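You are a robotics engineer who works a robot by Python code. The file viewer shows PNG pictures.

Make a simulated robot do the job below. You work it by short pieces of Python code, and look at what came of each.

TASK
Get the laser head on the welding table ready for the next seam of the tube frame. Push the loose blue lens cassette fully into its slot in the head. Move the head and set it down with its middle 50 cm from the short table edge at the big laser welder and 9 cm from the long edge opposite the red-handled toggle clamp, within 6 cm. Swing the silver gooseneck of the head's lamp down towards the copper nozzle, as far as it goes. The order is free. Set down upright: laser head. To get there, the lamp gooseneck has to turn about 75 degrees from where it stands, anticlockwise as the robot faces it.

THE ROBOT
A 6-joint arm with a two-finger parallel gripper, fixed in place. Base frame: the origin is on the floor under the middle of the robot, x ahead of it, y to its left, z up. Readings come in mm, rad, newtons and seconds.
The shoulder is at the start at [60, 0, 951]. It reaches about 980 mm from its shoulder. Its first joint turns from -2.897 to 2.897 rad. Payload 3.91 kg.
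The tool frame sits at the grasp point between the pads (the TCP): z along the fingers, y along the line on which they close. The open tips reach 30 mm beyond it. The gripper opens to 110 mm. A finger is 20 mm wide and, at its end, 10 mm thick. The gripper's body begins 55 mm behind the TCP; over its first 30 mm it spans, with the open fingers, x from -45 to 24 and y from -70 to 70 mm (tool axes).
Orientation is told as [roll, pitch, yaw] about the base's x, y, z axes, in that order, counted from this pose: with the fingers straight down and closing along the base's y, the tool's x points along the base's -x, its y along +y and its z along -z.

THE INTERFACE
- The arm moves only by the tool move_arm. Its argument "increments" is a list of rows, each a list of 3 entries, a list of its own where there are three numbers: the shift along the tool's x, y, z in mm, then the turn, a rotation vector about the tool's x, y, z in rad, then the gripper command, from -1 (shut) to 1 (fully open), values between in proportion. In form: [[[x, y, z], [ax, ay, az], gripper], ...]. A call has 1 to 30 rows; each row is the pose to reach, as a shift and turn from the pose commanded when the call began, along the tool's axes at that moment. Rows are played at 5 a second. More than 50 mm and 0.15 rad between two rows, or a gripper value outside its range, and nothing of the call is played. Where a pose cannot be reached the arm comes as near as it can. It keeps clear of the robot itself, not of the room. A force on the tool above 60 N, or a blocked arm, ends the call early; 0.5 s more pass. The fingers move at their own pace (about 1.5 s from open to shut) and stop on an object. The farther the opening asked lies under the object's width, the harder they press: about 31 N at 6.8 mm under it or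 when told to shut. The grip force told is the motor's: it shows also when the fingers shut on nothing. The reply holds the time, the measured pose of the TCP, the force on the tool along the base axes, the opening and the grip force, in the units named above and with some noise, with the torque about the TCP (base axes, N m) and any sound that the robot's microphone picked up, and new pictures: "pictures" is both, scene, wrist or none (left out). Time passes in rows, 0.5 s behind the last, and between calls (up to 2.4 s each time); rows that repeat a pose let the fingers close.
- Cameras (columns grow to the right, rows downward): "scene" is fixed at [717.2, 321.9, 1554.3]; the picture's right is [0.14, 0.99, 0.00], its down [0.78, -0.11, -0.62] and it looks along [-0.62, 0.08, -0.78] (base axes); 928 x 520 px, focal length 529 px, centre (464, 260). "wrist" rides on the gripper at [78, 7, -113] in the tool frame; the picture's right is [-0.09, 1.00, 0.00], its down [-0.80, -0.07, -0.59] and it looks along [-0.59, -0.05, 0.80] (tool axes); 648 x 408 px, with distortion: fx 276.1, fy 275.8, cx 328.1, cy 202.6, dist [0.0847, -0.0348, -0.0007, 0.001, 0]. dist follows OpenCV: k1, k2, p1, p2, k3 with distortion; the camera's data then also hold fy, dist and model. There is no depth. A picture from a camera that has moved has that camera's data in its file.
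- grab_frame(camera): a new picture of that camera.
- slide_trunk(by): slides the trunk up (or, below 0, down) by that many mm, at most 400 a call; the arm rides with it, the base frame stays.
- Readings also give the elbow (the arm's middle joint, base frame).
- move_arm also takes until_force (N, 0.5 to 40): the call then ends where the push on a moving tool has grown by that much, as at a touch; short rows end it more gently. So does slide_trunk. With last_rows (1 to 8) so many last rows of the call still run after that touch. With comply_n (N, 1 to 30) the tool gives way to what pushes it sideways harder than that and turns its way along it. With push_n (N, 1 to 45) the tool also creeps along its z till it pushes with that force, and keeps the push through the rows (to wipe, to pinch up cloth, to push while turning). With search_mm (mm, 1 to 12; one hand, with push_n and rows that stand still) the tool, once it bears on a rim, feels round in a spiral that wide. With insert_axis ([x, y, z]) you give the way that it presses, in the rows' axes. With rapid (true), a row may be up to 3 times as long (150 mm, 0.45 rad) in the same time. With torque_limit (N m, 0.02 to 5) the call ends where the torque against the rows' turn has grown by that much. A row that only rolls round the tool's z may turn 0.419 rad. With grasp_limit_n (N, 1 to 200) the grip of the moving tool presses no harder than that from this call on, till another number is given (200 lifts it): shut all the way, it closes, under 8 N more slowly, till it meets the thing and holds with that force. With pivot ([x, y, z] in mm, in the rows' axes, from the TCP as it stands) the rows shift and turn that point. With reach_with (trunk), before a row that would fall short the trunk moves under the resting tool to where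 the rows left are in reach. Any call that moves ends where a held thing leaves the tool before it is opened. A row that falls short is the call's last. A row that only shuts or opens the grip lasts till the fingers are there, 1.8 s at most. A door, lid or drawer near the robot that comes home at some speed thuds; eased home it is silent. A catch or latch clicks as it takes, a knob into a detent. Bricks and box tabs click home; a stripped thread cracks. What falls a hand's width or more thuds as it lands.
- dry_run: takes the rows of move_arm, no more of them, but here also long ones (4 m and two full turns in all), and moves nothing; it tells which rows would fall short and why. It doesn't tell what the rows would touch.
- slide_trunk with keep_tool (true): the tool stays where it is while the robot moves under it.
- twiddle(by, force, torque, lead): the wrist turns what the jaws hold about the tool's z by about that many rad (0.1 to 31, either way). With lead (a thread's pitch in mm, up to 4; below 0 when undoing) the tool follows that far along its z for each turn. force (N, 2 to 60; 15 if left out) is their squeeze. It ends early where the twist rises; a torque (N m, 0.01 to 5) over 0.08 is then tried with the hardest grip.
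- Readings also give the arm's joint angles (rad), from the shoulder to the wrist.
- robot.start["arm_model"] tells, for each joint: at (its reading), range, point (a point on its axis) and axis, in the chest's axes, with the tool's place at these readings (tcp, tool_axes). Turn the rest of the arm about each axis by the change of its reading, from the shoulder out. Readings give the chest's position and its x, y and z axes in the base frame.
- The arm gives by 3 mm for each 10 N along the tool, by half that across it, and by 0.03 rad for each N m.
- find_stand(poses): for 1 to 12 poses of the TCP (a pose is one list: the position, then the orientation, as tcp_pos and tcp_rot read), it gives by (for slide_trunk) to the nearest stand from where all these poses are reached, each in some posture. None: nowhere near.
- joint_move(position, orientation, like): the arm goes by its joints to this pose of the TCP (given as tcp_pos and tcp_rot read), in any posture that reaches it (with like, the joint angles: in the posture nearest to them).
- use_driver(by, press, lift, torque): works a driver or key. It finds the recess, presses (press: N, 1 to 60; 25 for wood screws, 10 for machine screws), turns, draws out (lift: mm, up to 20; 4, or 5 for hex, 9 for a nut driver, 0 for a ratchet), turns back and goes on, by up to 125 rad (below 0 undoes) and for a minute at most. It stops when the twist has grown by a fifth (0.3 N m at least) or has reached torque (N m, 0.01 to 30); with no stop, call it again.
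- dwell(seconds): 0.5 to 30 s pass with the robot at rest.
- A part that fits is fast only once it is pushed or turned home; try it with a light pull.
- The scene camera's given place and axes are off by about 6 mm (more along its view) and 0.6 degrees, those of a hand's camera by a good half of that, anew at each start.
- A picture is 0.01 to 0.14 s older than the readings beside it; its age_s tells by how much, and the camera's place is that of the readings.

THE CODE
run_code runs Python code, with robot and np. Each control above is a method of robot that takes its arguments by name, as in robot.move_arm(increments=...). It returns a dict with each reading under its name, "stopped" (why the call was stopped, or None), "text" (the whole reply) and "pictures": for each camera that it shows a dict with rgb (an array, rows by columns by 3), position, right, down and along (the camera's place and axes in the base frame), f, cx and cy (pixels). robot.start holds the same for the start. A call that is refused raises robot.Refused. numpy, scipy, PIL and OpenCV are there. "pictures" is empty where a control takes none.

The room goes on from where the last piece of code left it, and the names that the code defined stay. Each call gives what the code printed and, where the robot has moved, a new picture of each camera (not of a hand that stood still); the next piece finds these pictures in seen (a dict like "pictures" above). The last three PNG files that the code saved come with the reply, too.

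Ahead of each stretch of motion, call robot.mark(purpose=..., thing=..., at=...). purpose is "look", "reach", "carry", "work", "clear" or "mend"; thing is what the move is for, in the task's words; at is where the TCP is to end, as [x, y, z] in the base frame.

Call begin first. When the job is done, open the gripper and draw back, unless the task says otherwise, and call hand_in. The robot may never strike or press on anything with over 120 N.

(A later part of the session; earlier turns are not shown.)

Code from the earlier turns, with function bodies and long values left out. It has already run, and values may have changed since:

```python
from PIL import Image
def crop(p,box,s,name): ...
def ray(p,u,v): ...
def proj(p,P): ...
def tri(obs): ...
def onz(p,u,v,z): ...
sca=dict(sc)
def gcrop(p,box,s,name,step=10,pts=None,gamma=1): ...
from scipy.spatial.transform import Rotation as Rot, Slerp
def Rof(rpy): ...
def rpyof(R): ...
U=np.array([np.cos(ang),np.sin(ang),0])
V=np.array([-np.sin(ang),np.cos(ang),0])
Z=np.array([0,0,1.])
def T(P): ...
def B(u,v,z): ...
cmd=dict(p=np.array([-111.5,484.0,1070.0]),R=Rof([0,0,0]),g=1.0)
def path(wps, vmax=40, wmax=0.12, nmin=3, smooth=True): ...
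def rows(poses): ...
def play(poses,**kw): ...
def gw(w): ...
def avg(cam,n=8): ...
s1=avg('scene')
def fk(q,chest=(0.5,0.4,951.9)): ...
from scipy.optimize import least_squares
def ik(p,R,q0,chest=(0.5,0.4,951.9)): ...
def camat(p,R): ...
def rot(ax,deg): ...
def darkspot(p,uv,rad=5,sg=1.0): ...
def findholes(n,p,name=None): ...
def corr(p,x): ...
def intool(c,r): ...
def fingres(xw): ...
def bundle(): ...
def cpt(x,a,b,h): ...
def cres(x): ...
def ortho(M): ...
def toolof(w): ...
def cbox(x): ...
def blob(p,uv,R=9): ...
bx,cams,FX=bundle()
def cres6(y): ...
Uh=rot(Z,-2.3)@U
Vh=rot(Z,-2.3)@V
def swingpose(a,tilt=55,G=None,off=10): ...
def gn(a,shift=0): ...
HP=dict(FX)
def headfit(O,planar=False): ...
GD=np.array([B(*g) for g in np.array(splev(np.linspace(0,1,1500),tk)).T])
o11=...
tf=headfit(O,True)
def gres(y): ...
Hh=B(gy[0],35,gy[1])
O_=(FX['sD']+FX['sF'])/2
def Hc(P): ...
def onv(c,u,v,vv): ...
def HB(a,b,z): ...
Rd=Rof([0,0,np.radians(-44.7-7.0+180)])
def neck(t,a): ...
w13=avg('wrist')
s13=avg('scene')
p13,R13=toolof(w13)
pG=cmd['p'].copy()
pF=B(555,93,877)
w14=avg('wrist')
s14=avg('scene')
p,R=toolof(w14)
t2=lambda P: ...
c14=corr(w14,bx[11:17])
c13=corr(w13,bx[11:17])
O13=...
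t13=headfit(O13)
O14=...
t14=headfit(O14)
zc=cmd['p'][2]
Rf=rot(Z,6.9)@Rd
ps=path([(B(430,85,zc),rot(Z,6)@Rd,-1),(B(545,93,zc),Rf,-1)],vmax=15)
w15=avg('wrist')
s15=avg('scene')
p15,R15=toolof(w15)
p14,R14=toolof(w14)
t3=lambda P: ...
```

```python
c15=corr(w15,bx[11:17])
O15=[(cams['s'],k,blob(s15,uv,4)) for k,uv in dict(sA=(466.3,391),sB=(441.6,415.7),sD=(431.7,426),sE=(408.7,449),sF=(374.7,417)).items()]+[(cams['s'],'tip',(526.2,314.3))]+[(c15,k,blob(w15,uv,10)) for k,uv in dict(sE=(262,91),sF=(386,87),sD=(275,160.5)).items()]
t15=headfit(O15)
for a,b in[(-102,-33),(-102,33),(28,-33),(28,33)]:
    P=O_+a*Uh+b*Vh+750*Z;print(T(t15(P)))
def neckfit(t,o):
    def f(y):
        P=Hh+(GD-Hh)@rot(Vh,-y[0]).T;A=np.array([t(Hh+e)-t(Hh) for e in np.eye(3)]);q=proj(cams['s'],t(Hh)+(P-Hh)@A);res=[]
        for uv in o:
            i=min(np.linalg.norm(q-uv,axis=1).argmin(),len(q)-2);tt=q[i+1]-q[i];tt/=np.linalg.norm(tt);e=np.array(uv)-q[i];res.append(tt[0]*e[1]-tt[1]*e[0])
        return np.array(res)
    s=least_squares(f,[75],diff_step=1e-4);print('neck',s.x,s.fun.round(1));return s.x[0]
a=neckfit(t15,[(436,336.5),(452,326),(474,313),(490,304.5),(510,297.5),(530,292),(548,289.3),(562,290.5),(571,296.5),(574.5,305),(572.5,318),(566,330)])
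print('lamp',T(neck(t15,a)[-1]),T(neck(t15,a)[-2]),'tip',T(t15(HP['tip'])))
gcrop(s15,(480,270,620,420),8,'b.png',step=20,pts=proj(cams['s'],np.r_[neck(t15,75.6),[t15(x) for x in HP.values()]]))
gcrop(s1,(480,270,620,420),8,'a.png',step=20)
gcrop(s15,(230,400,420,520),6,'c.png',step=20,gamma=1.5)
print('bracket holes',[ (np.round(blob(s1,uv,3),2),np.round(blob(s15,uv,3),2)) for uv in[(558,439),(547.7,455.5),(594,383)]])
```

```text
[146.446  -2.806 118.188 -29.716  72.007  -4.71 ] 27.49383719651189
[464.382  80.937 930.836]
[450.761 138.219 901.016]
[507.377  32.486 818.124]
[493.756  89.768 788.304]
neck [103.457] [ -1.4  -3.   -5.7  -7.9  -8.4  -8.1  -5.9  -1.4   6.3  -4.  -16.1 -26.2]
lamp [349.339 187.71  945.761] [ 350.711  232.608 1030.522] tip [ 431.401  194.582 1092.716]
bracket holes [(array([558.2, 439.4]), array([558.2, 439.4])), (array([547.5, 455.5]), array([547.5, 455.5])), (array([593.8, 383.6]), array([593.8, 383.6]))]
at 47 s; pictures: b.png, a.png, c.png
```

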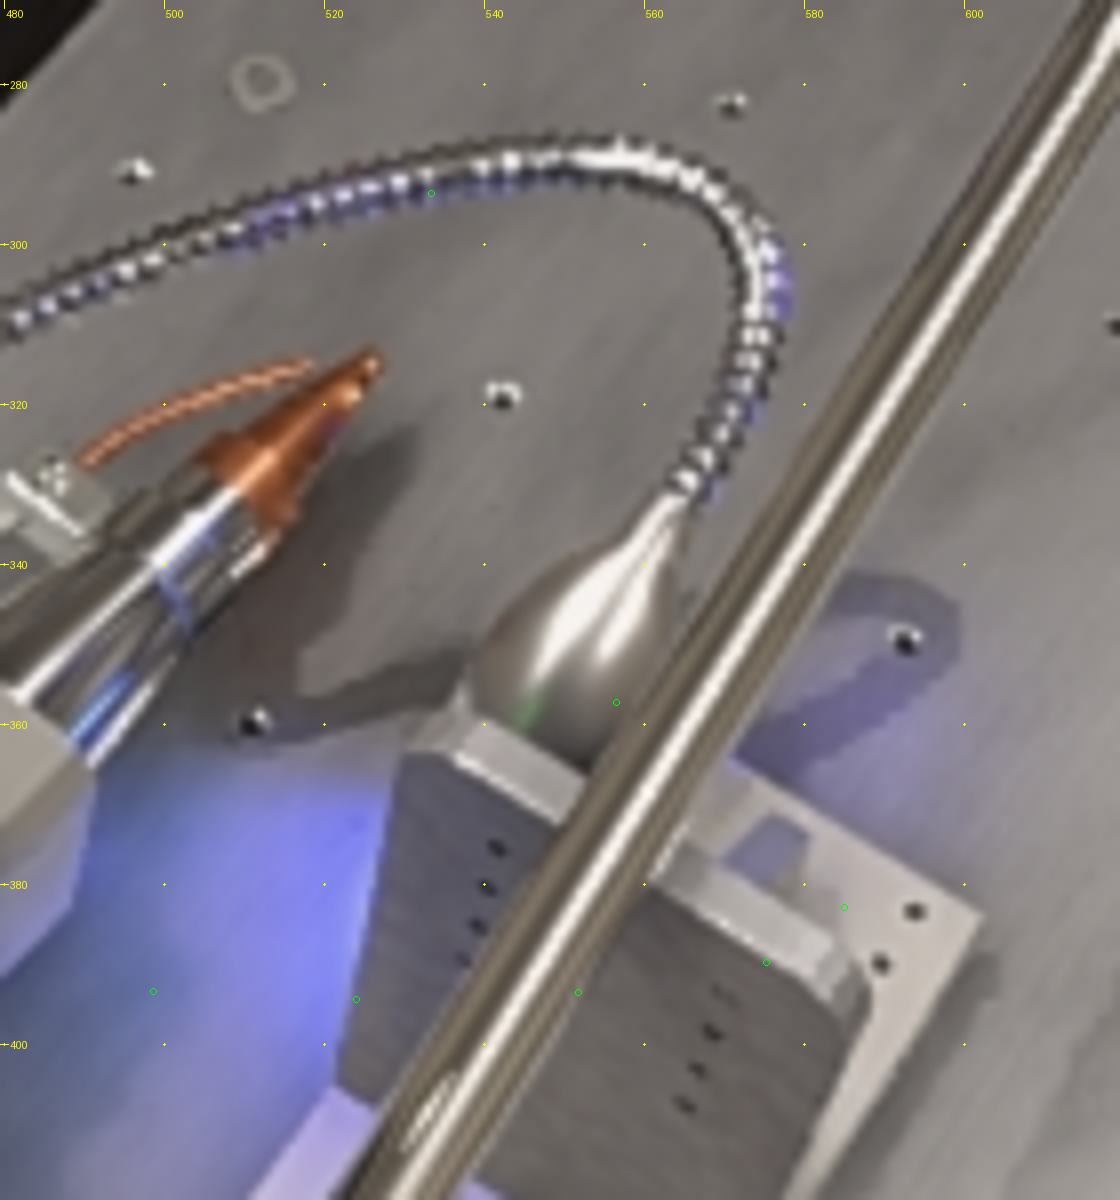

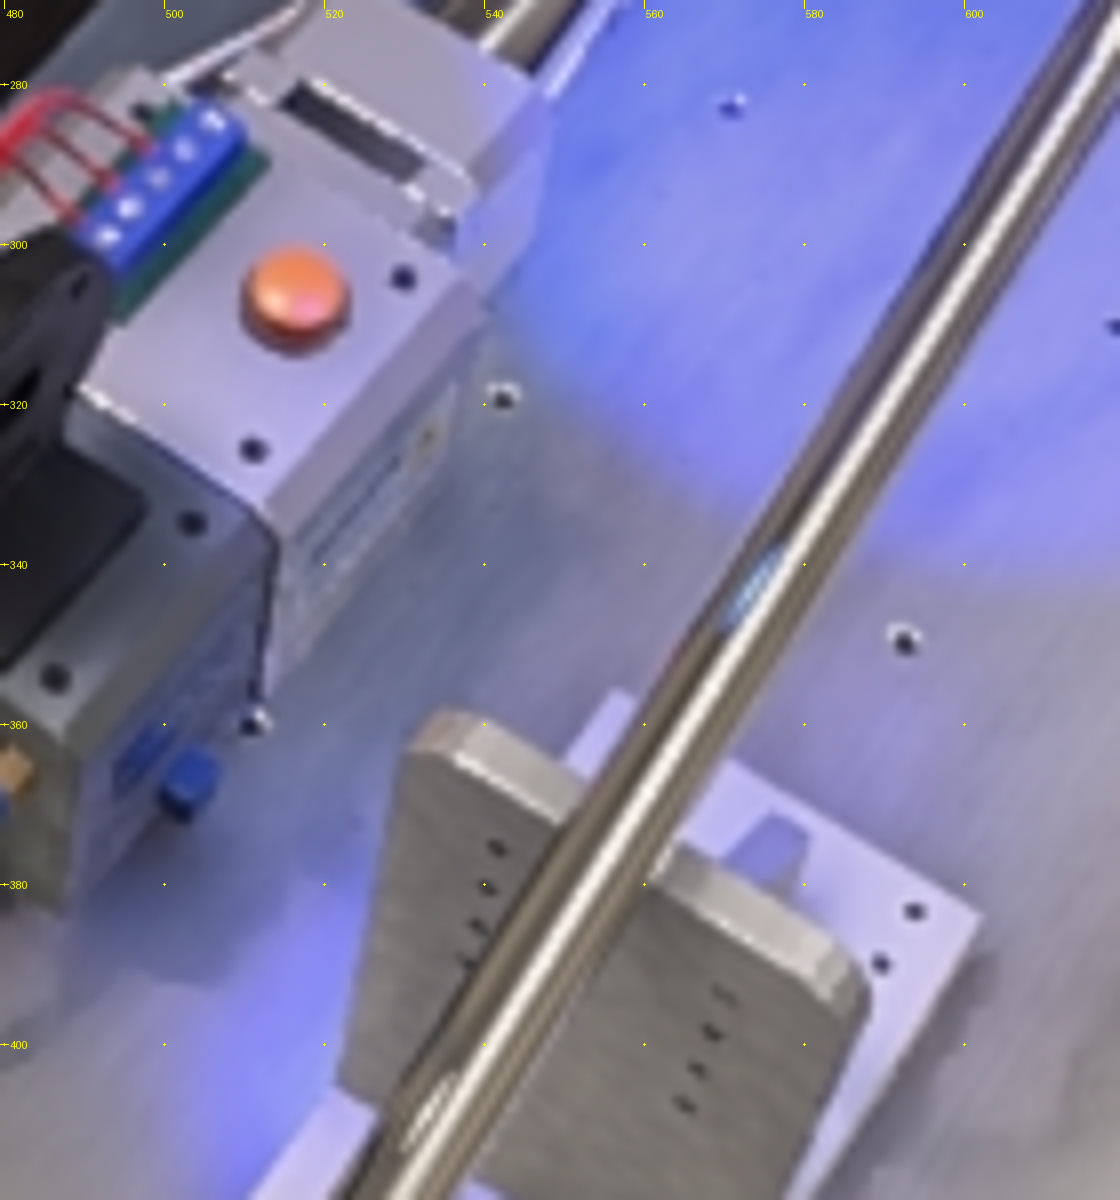

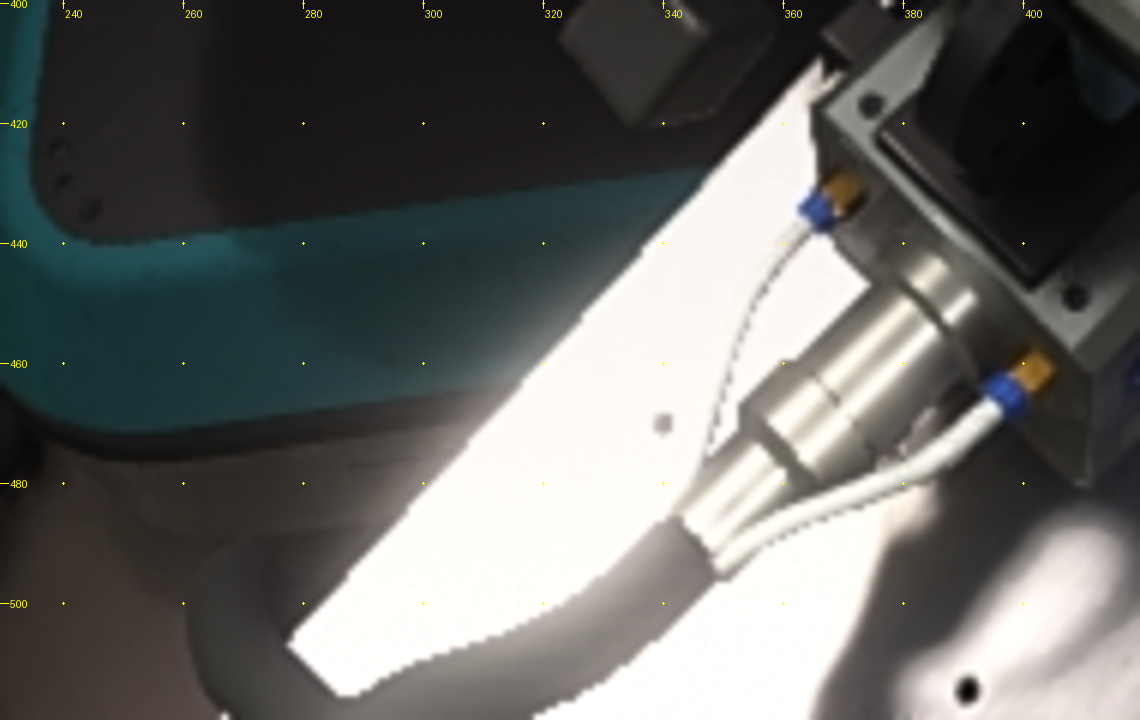

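```python
def headfit(O,planar=False,y0=(190,0,5,0,-4,0)):
    c0=B(330,90,750)
    def tf(y,P): return c0+Rot.from_rotvec(np.radians(y[3]*U+y[4]*V+y[5]*Z)).as_matrix()@(P-c0)+y[0]*U+y[1]*V+y[2]*Z
    def f(y): return np.r_[np.concatenate([proj(c,tf(y,HP[k]))-uv for c,k,uv in O]),y[2:5]*(10 if planar else .05)]
    s=least_squares(f,np.array(y0,float));print(s.x,np.abs(s.fun).max());return lambda P:tf(s.x,P)
t15=headfit(O15)
for a,b in[(-102,-33),(-102,33),(28,-33),(28,33)]:
    P=O_+a*Uh+b*Vh+750*Z;print(T(t15(P)))
a=neckfit(t15,[(436,336.5),(452,326),(474,313),(490,304.5),(510,297.5),(530,292),(548,289.3),(562,290.5),(571,296.5),(574.5,305),(572.5,318),(566,330)])
print('lamp',T(neck(t15,a)[-1]),T(neck(t15,a)[-2]),'tip',T(t15(HP['tip'])))
neckfit(t13,o11[4:]);neckfit(tf,o11[4:])
gcrop(s15,(420,270,620,420),6,'b.png',step=20,pts=proj(cams['s'],np.r_[neck(t15,75.6),[t15(x) for x in HP.values()]]))
```

```text
[192.215   6.35   10.663   0.306  -5.759  -2.396] 2.811416986795223
[464.169  69.803 754.717]
[469.536 135.58  755.473]
[593.079  59.135 767.695]
[598.446 124.912 768.45 ]
neck [75.499] [-0.   0.8  0.7 -0.   0.7  0.7  0.4 -0.7 -1.7 -1.6 -0.2 -1. ]
lamp [338.414 189.801 781.189] [268.314 195.161 846.452] tip [270.69  117.75  776.513]
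neck [75.58] [ 1.2  0.9  0.   0.5  0.3 -0.4 -1.7 -1.6 -0.8 -1.2]
neck [75.525] [ 1.2  0.9 -0.1  0.3  0.2 -0.3 -1.3 -1.1 -0.4 -1. ]
at 47 s; pictures: b.png
```

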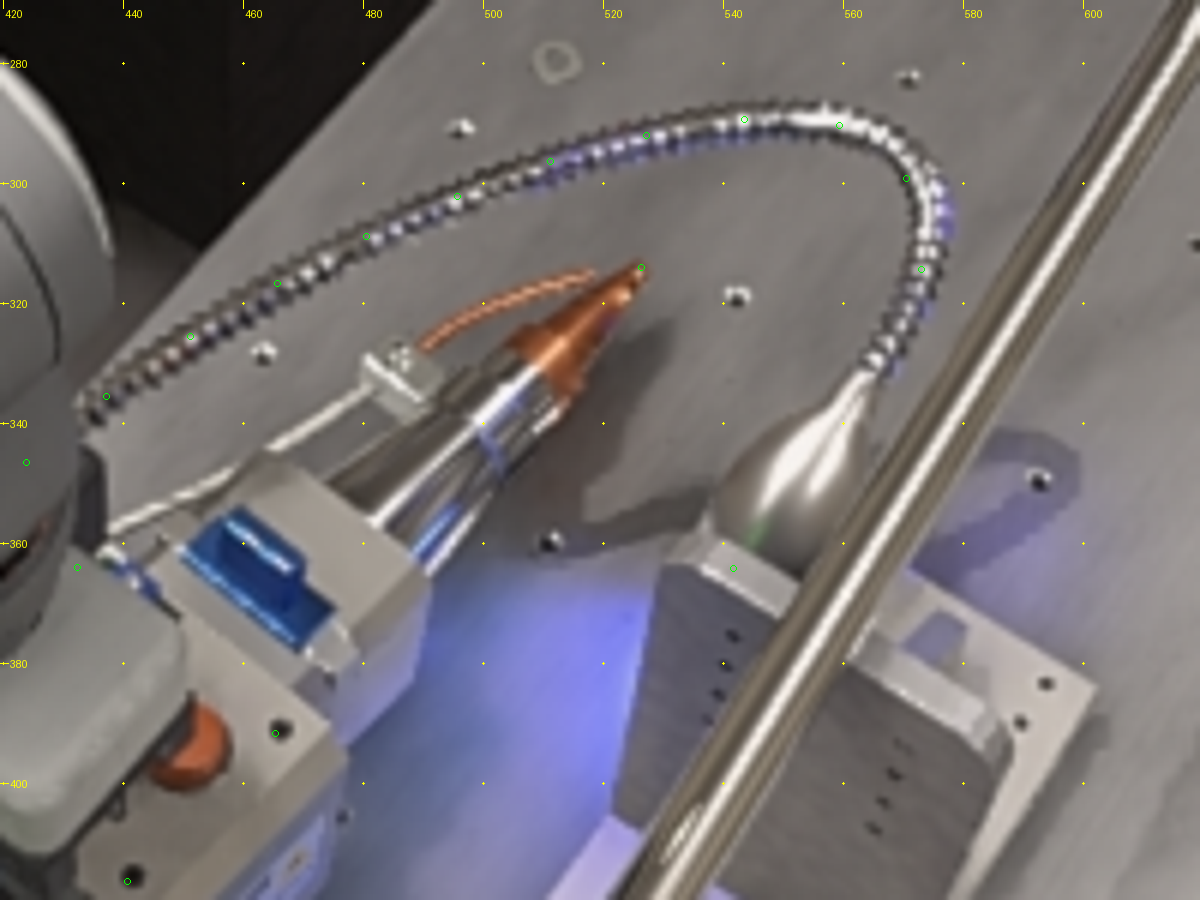

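```python
p0=cmd['p'].copy();Rc=cmd['R'].copy();ps=[]
for f,dz in[(.15,.5),(.4,2),(.65,4.5),(.87,7.5),(1,11),(1,14),(1,17),(1,19.5),(1,22),(1,24),(1,26),(1,28),(1,30)]:
    ps.append((p0+f*(6*U-3*V)-Z*dz,rot(Z,3*f)@rot(V,5*f)@Rc,-1))
robot.mark(purpose='carry',thing='laser head',at=(p0+6*U-3*V-Z*19).tolist())
r=play(ps,until_force=22)
w16=avg('wrist');s16=avg('scene');p16,R16=toolof(w16);print(T(p16),rpyof(R16))
t4=lambda P: p16+R16@R15.T@(t15(P)-p15)
gcrop(s16,(320,260,600,500),4.5,'b.png',step=20,pts=proj(cams['s'],np.r_[neck(t4,75.6),[t4(x) for x in HP.values()]]))
```

```text
clock: 49.5
tcp_pos: [431.1, 284.1, 886.4]
tcp_rot: [-0.006, -0.079, 2.38]
contact_force: [-1.5, -1.0, -19.1]
moment: [-0.05, -0.23, -0.81]
width: 13.5
finger_force: 31.0
joint angles: [-0.618, 0.344, 0.0, 1.972, 0.108, 0.838, -1.834]
elbow: [197.5, 98.9, 1316.8]
joints allow a turn about the tool's z of: [4.887, -1.047]
trunk travel left (down, up): [-376.0, 234.0]
chest position: [0.7, 0.4, 951.0]
chest axes: [[1.0, 0.0, -0.0009], [0.0, 1.0, -0.0006], [0.0009, 0.0006, 1.0]]
stopped in row 9: the force on the tool changed by as much as was asked; the commanded pose now lies on the row's line, as far along as the tool got
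stopped: stopped in row 9: the force on the tool changed by as much as was asked; the commanded pose now lies on the row's line, as far along as the tool got  uvz [552.04   93.419 886.4  ]
[552.482  93.68  887.299] [-0.005 -0.082  2.382]
at 49 s; pictures: scene, wrist, b.png
```

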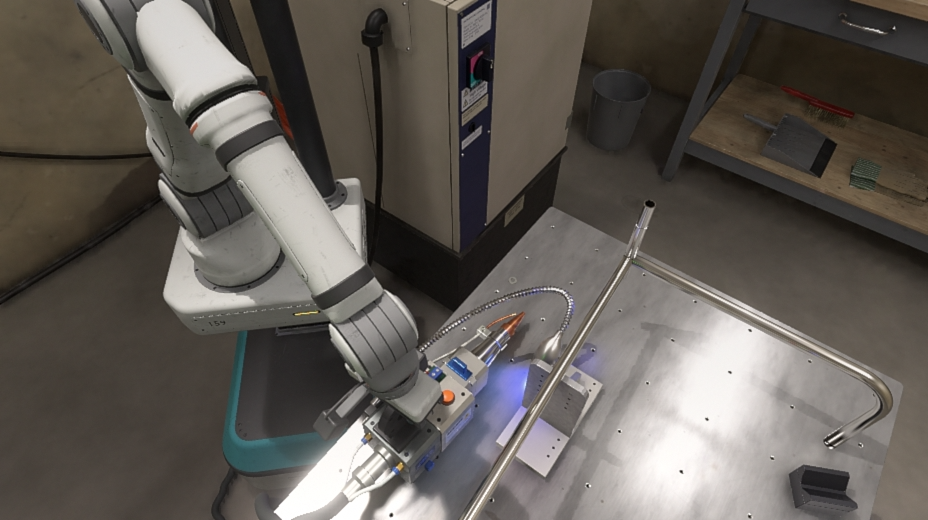

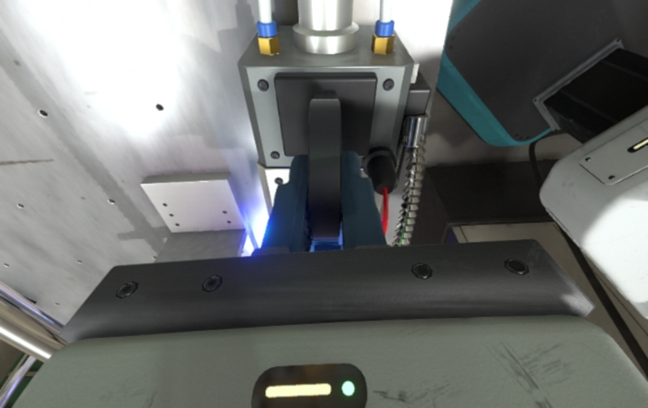

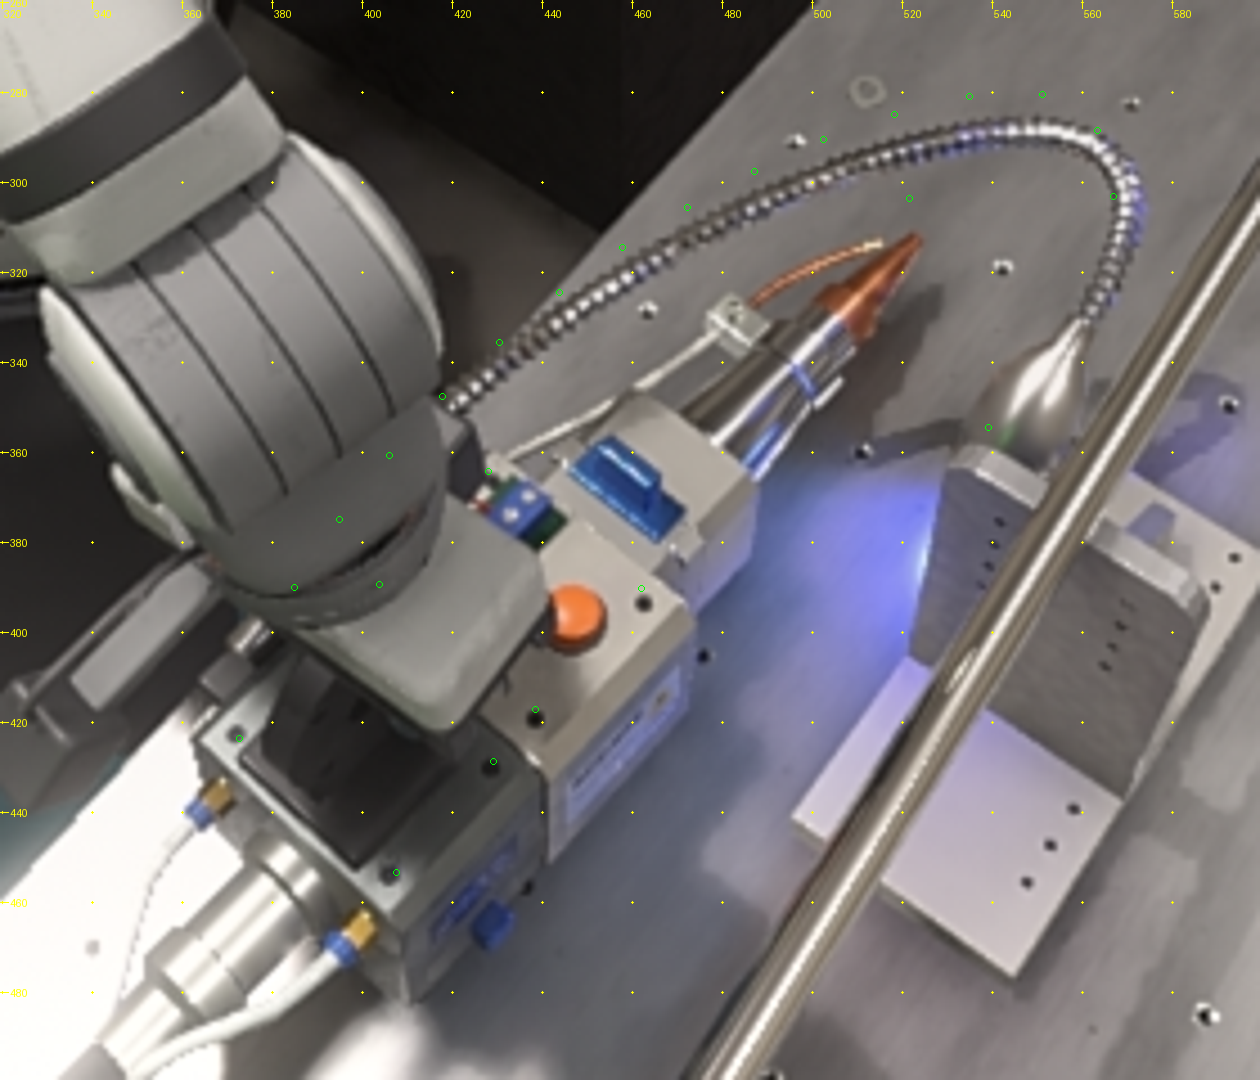

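```python
c16=corr(w16,bx[11:17])
O16=[(cams['s'],k,blob(s16,uv,4)) for k,uv in dict(sA=(462.6,393.6),sB=(438.3,419.3),sD=(428.6,430),sE=(406,453.8),sF=(372,422.5),sC=(428.3,364)).items()]+[(cams['s'],'tip',(523.2,312.2))]+[(c16,k,blob(w16,uv,10)) for k,uv in dict(sE=(263,85),sF=(388,85),sD=(275,155)).items()]
t16=headfit(O16)
for a,b in[(-102,-33),(-102,33),(28,-33),(28,33)]:
    P=O_+a*Uh+b*Vh+750*Z;print(T(t16(P)))
print(T(neck(t16,75.6)[-1]))
```

```text
[192.7     3.348   3.535  -0.281  -2.743  -1.651] 3.6205986571242192
[464.768  66.026 750.917]
[469.32  131.869 750.766]
[594.31   57.085 757.164]
[598.861 122.928 757.013]
[339.119 184.715 782.452]
at 49 s; pictures: none, as the robot has not moved
```

```python
p0=cmd['p'].copy();Rc=cmd['R'].copy()
ps=[(p0+f*5*U-Z*dz,rot(V,1.2*f)@Rc,-1) for f,dz in[(.3,2),(.6,4),(.9,6),(1,8),(1,9.5),(1,11)]]
robot.mark(purpose='carry',thing='laser head',at=(p0+5*U-Z*6).tolist())
r=play(ps,until_force=24)
w17=avg('wrist');s17=avg('scene');p17,R17=toolof(w17);print(T(p17),rpyof(R17))
gcrop(s17,(320,260,600,500),4.5,'b.png',step=20)
```

```text
clock: 51.0
tcp_pos: [434.2, 279.3, 882.3]
tcp_rot: [-0.012, -0.121, 2.4]
contact_force: [0.7, -2.4, 0.3]
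moment: [0.62, 0.09, -0.59]
width: 13.9
finger_force: 30.6
joint angles: [-0.592, 0.356, 0.0, 1.969, 0.161, 0.841, -1.915]
elbow: [206.5, 95.7, 1316.3]
joints allow a turn about the tool's z of: [4.887, -1.047]
trunk travel left (down, up): [-376.0, 234.0]
chest position: [-0.3, -0.2, 952.3]
chest axes: [[1.0, 0.0, -0.0003], [0.0, 1.0, 0.0002], [0.0003, -0.0002, 1.0]]
stopped: None  uvz [557.62   92.187 882.3  ]
[558.068  92.052 883.064] [-0.011 -0.12   2.398]
at 51 s; pictures: scene, wrist, b.png
```

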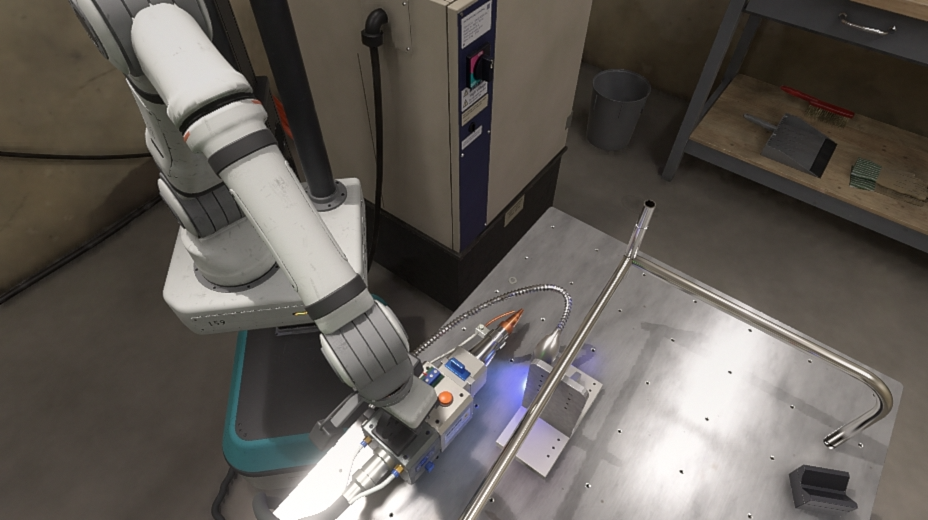

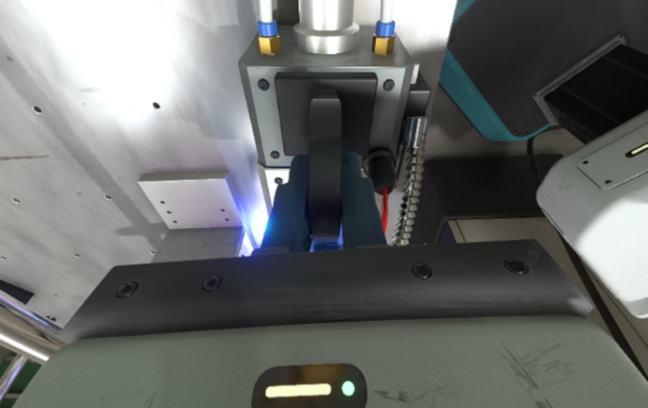

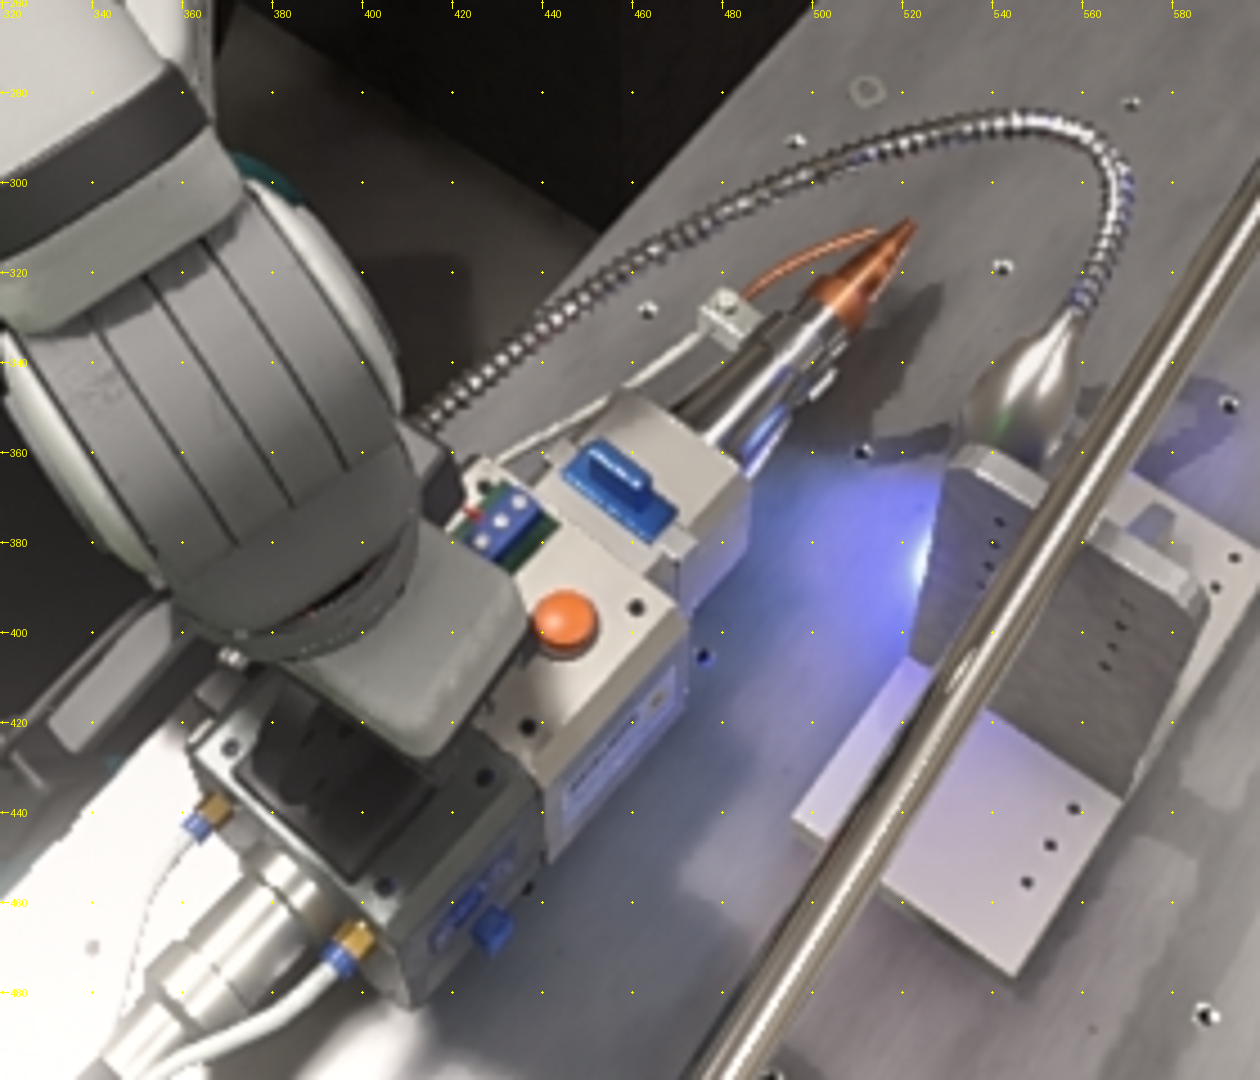

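```python
p0=cmd['p'].copy();Rc=cmd['R'].copy()
tgt=B(560,55,1040)
robot.mark(purpose='clear',thing='laser head',at=tgt.tolist())
cmd['g']=gw(27)
ps=[(p0,Rc,gw(27))]+path([(p0-Rc[:,2]*70,Rc,gw(30)),(tgt,Rc,1)],vmax=30)
r=play(ps)
w18=avg('wrist');s18=avg('scene');c18=corr(w18,bx[11:17])
gcrop(s18,(320,260,600,500),4.5,'b.png',step=20)
gcrop(w18,(190,0,430,255),5,'a.png',step=10)
```

```text
clock: 54.4
tcp_pos: [411.6, 251.1, 1039.8]
tcp_rot: [0.005, -0.106, 2.412]
contact_force: [-0.4, 0.0, 0.5]
moment: [0.01, 0.01, 0.08]
width: 109.7
finger_force: 0.0
joint angles: [-0.574, 0.105, 0.0, 1.843, 0.106, 1.229, -1.878]
elbow: [127.4, 43.5, 1344.6]
joints allow a turn about the tool's z of: [4.887, -1.047]
trunk travel left (down, up): [-376.0, 234.0]
chest position: [-0.4, 0.1, 952.1]
chest axes: [[1.0, 0.0, -0.0002], [0.0, 1.0, -0.0001], [0.0002, 0.0001, 1.0]]
stopped: None  uvz [ 561.391   56.246 1039.8  ]
at 54 s; pictures: scene, wrist, b.png, a.png
```

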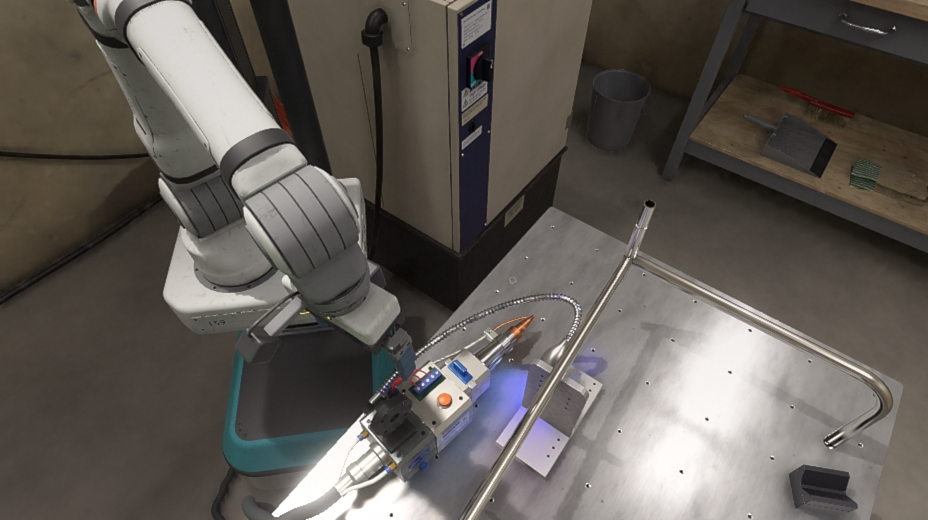

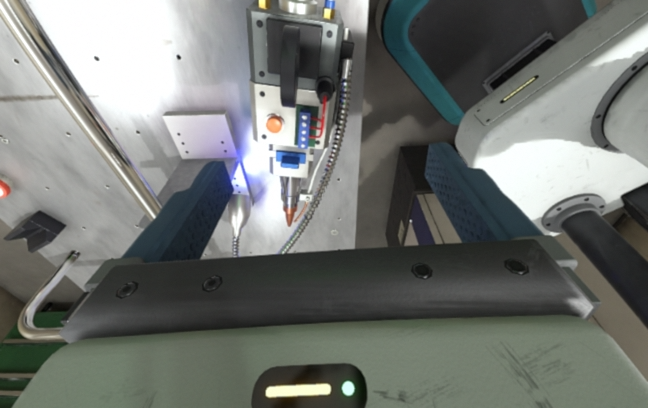

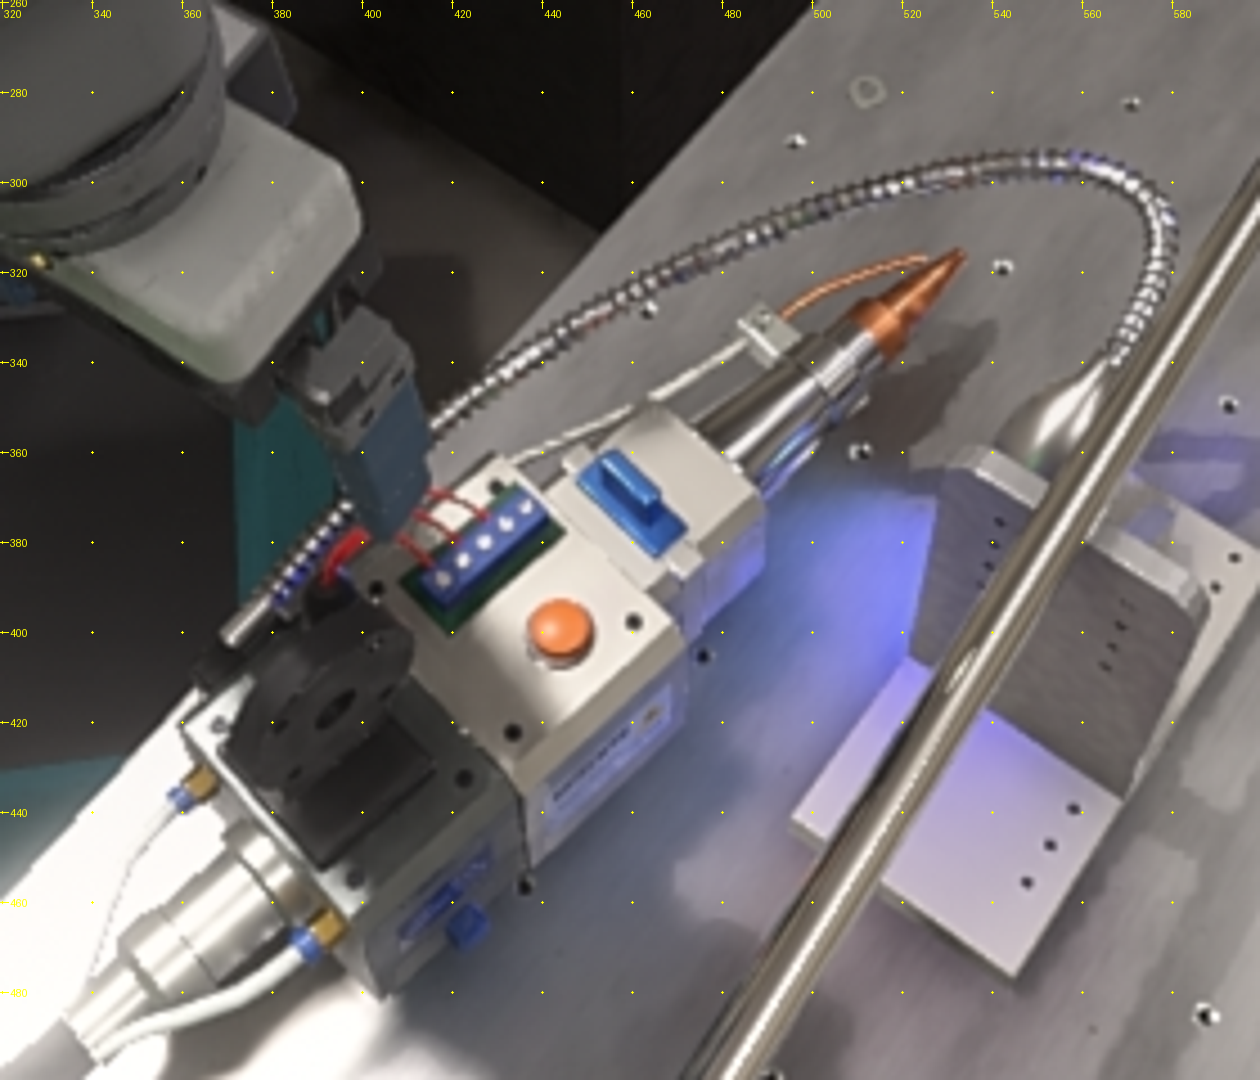

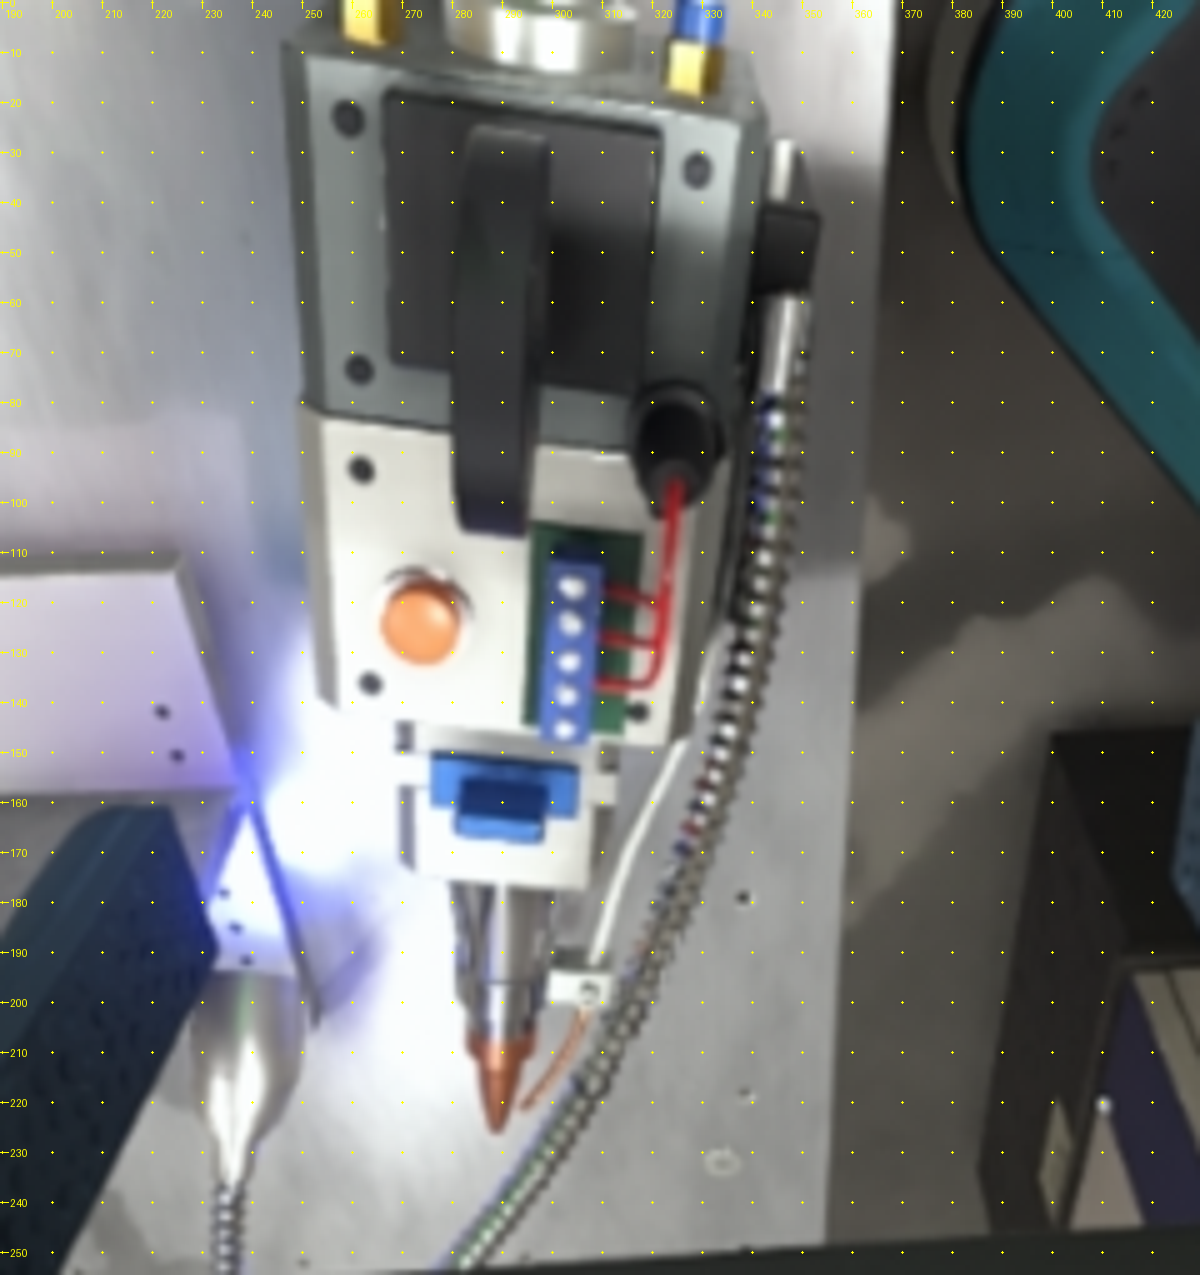

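```python
d=robot.dwell(seconds=2);print(d['text'])
w19=avg('wrist');s19=avg('scene');c19=corr(w19,bx[11:17])
SP=dict(sA=(460.4,397.7),sB=(433.5,422.3),sD=(422.7,432.3),sE=(398.4,454.7),sF=(368,420.5),sC=(429.8,367.7),sG=(403,390))
WP=dict(sE=(259.3,23),sF=(329,33.6),sD=(261.4,73.4),sB=(261.8,93.4),sA=(263.7,136.2))
print([(np.array(blob(w19,uv,6))-blob(w18,uv,6)).round(2) for uv in WP.values()])
print([(np.array(blob(s19,uv,4))-blob(s18,uv,4)).round(2) for uv in SP.values()])
O19=[(cams['s'],k,blob(s19,uv,4)) for k,uv in SP.items()]+[(cams['s'],'tip',(533,315.7))]+[(c19,k,blob(w19,uv,6)) for k,uv in WP.items()]+[(c19,'tip',(289,225.5))]
t19=headfit(O19,y0=(190,0,0,0,0,-6))
for n,a_ in(('tip',-296),('mid whole',-91),('mid blocks',-65),('mid main body',-37),('rear',115)):
    P=T(t19(O_+a_*Uh+790*Z));print(n,P.round(),'from welder edge',round(999-P[0]),'from long edge',round(P[1]-5))
a=neckfit(t19,[(430,342.5),(450,331),(470,320.5),(490,310.7),(510,303),(530,298),(548,295.5),(562,296.5),(572,301),(577.5,310),(576,322),(569,337)])
print('lamp',T(neck(t19,a)[-1]))
cas=[t19(B(252.1,95,z)+i*Uh+j*Vh) for z,tt,ww in((824.5,7.7,20),(842.8,3.7,11)) for i in(-tt,tt) for j in(-ww,ww)]
gcrop(s19,(420,280,600,410),7,'b.png',step=20,pts=proj(cams['s'],np.r_[neck(t19,75.6),cas]))
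gcrop(w19,(255,130,325,190),14,'a.png',pts=proj(c19,np.array(cas)))
Image.fromarray(np.abs(s19['rgb'].astype(int)-sca['rgb']).clip(0,255).astype(np.uint8)).resize((1392,780)).save('c.png')
```

```text
clock: 56.4
tcp_pos: [411.6, 251.2, 1039.7]
tcp_rot: [0.005, -0.106, 2.412]
contact_force: [0.7, -0.9, 0.2]
mean force: [0.08, 0.05, 0.03]
moment: [-0.02, -0.02, 0.02]
width: 109.7
finger_force: 0.0
joint angles: [-0.574, 0.106, 0.0, 1.841, 0.106, 1.229, -1.878]
elbow: [127.4, 43.5, 1344.6]
trunk travel left (down, up): [-376.0, 234.0]
chest position: [-0.5, 0.1, 952.1]
chest axes: [[1.0, 0.0, -0.0001], [0.0, 1.0, -0.0001], [0.0001, 0.0001, 1.0]]
[array([-0.16, -0.3 ]), array([0., 0.]), array([-0.09, -0.06]), array([0., 0.]), array([0., 0.])]
[array([0., 0.]), array([0., 0.]), array([0., 0.]), array([0., 0.]), array([ 0.09, -0.15]), array([0., 0.]), array([0., 0.])]
[190.375   1.904  -4.155   1.297   0.472  -6.937] 2.3278322515388368
tip [274. 133. 788.] from welder edge 725 from long edge 128
mid whole [477. 100. 786.] from welder edge 522 from long edge 95
mid blocks [502.  96. 786.] from welder edge 497 from long edge 91
mid main body [530.  91. 786.] from welder edge 469 from long edge 86
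rear [680.  67. 784.] from welder edge 319 from long edge 62
neck [75.437] [-1.3  0.7  1.4  0.8  0.3  0.3  0.  -0.6 -1.9 -2.2 -0.2 -1.6]
lamp [347.768 198.535 788.332]
at 56 s; pictures: scene, wrist, b.png, a.png, c.png
```

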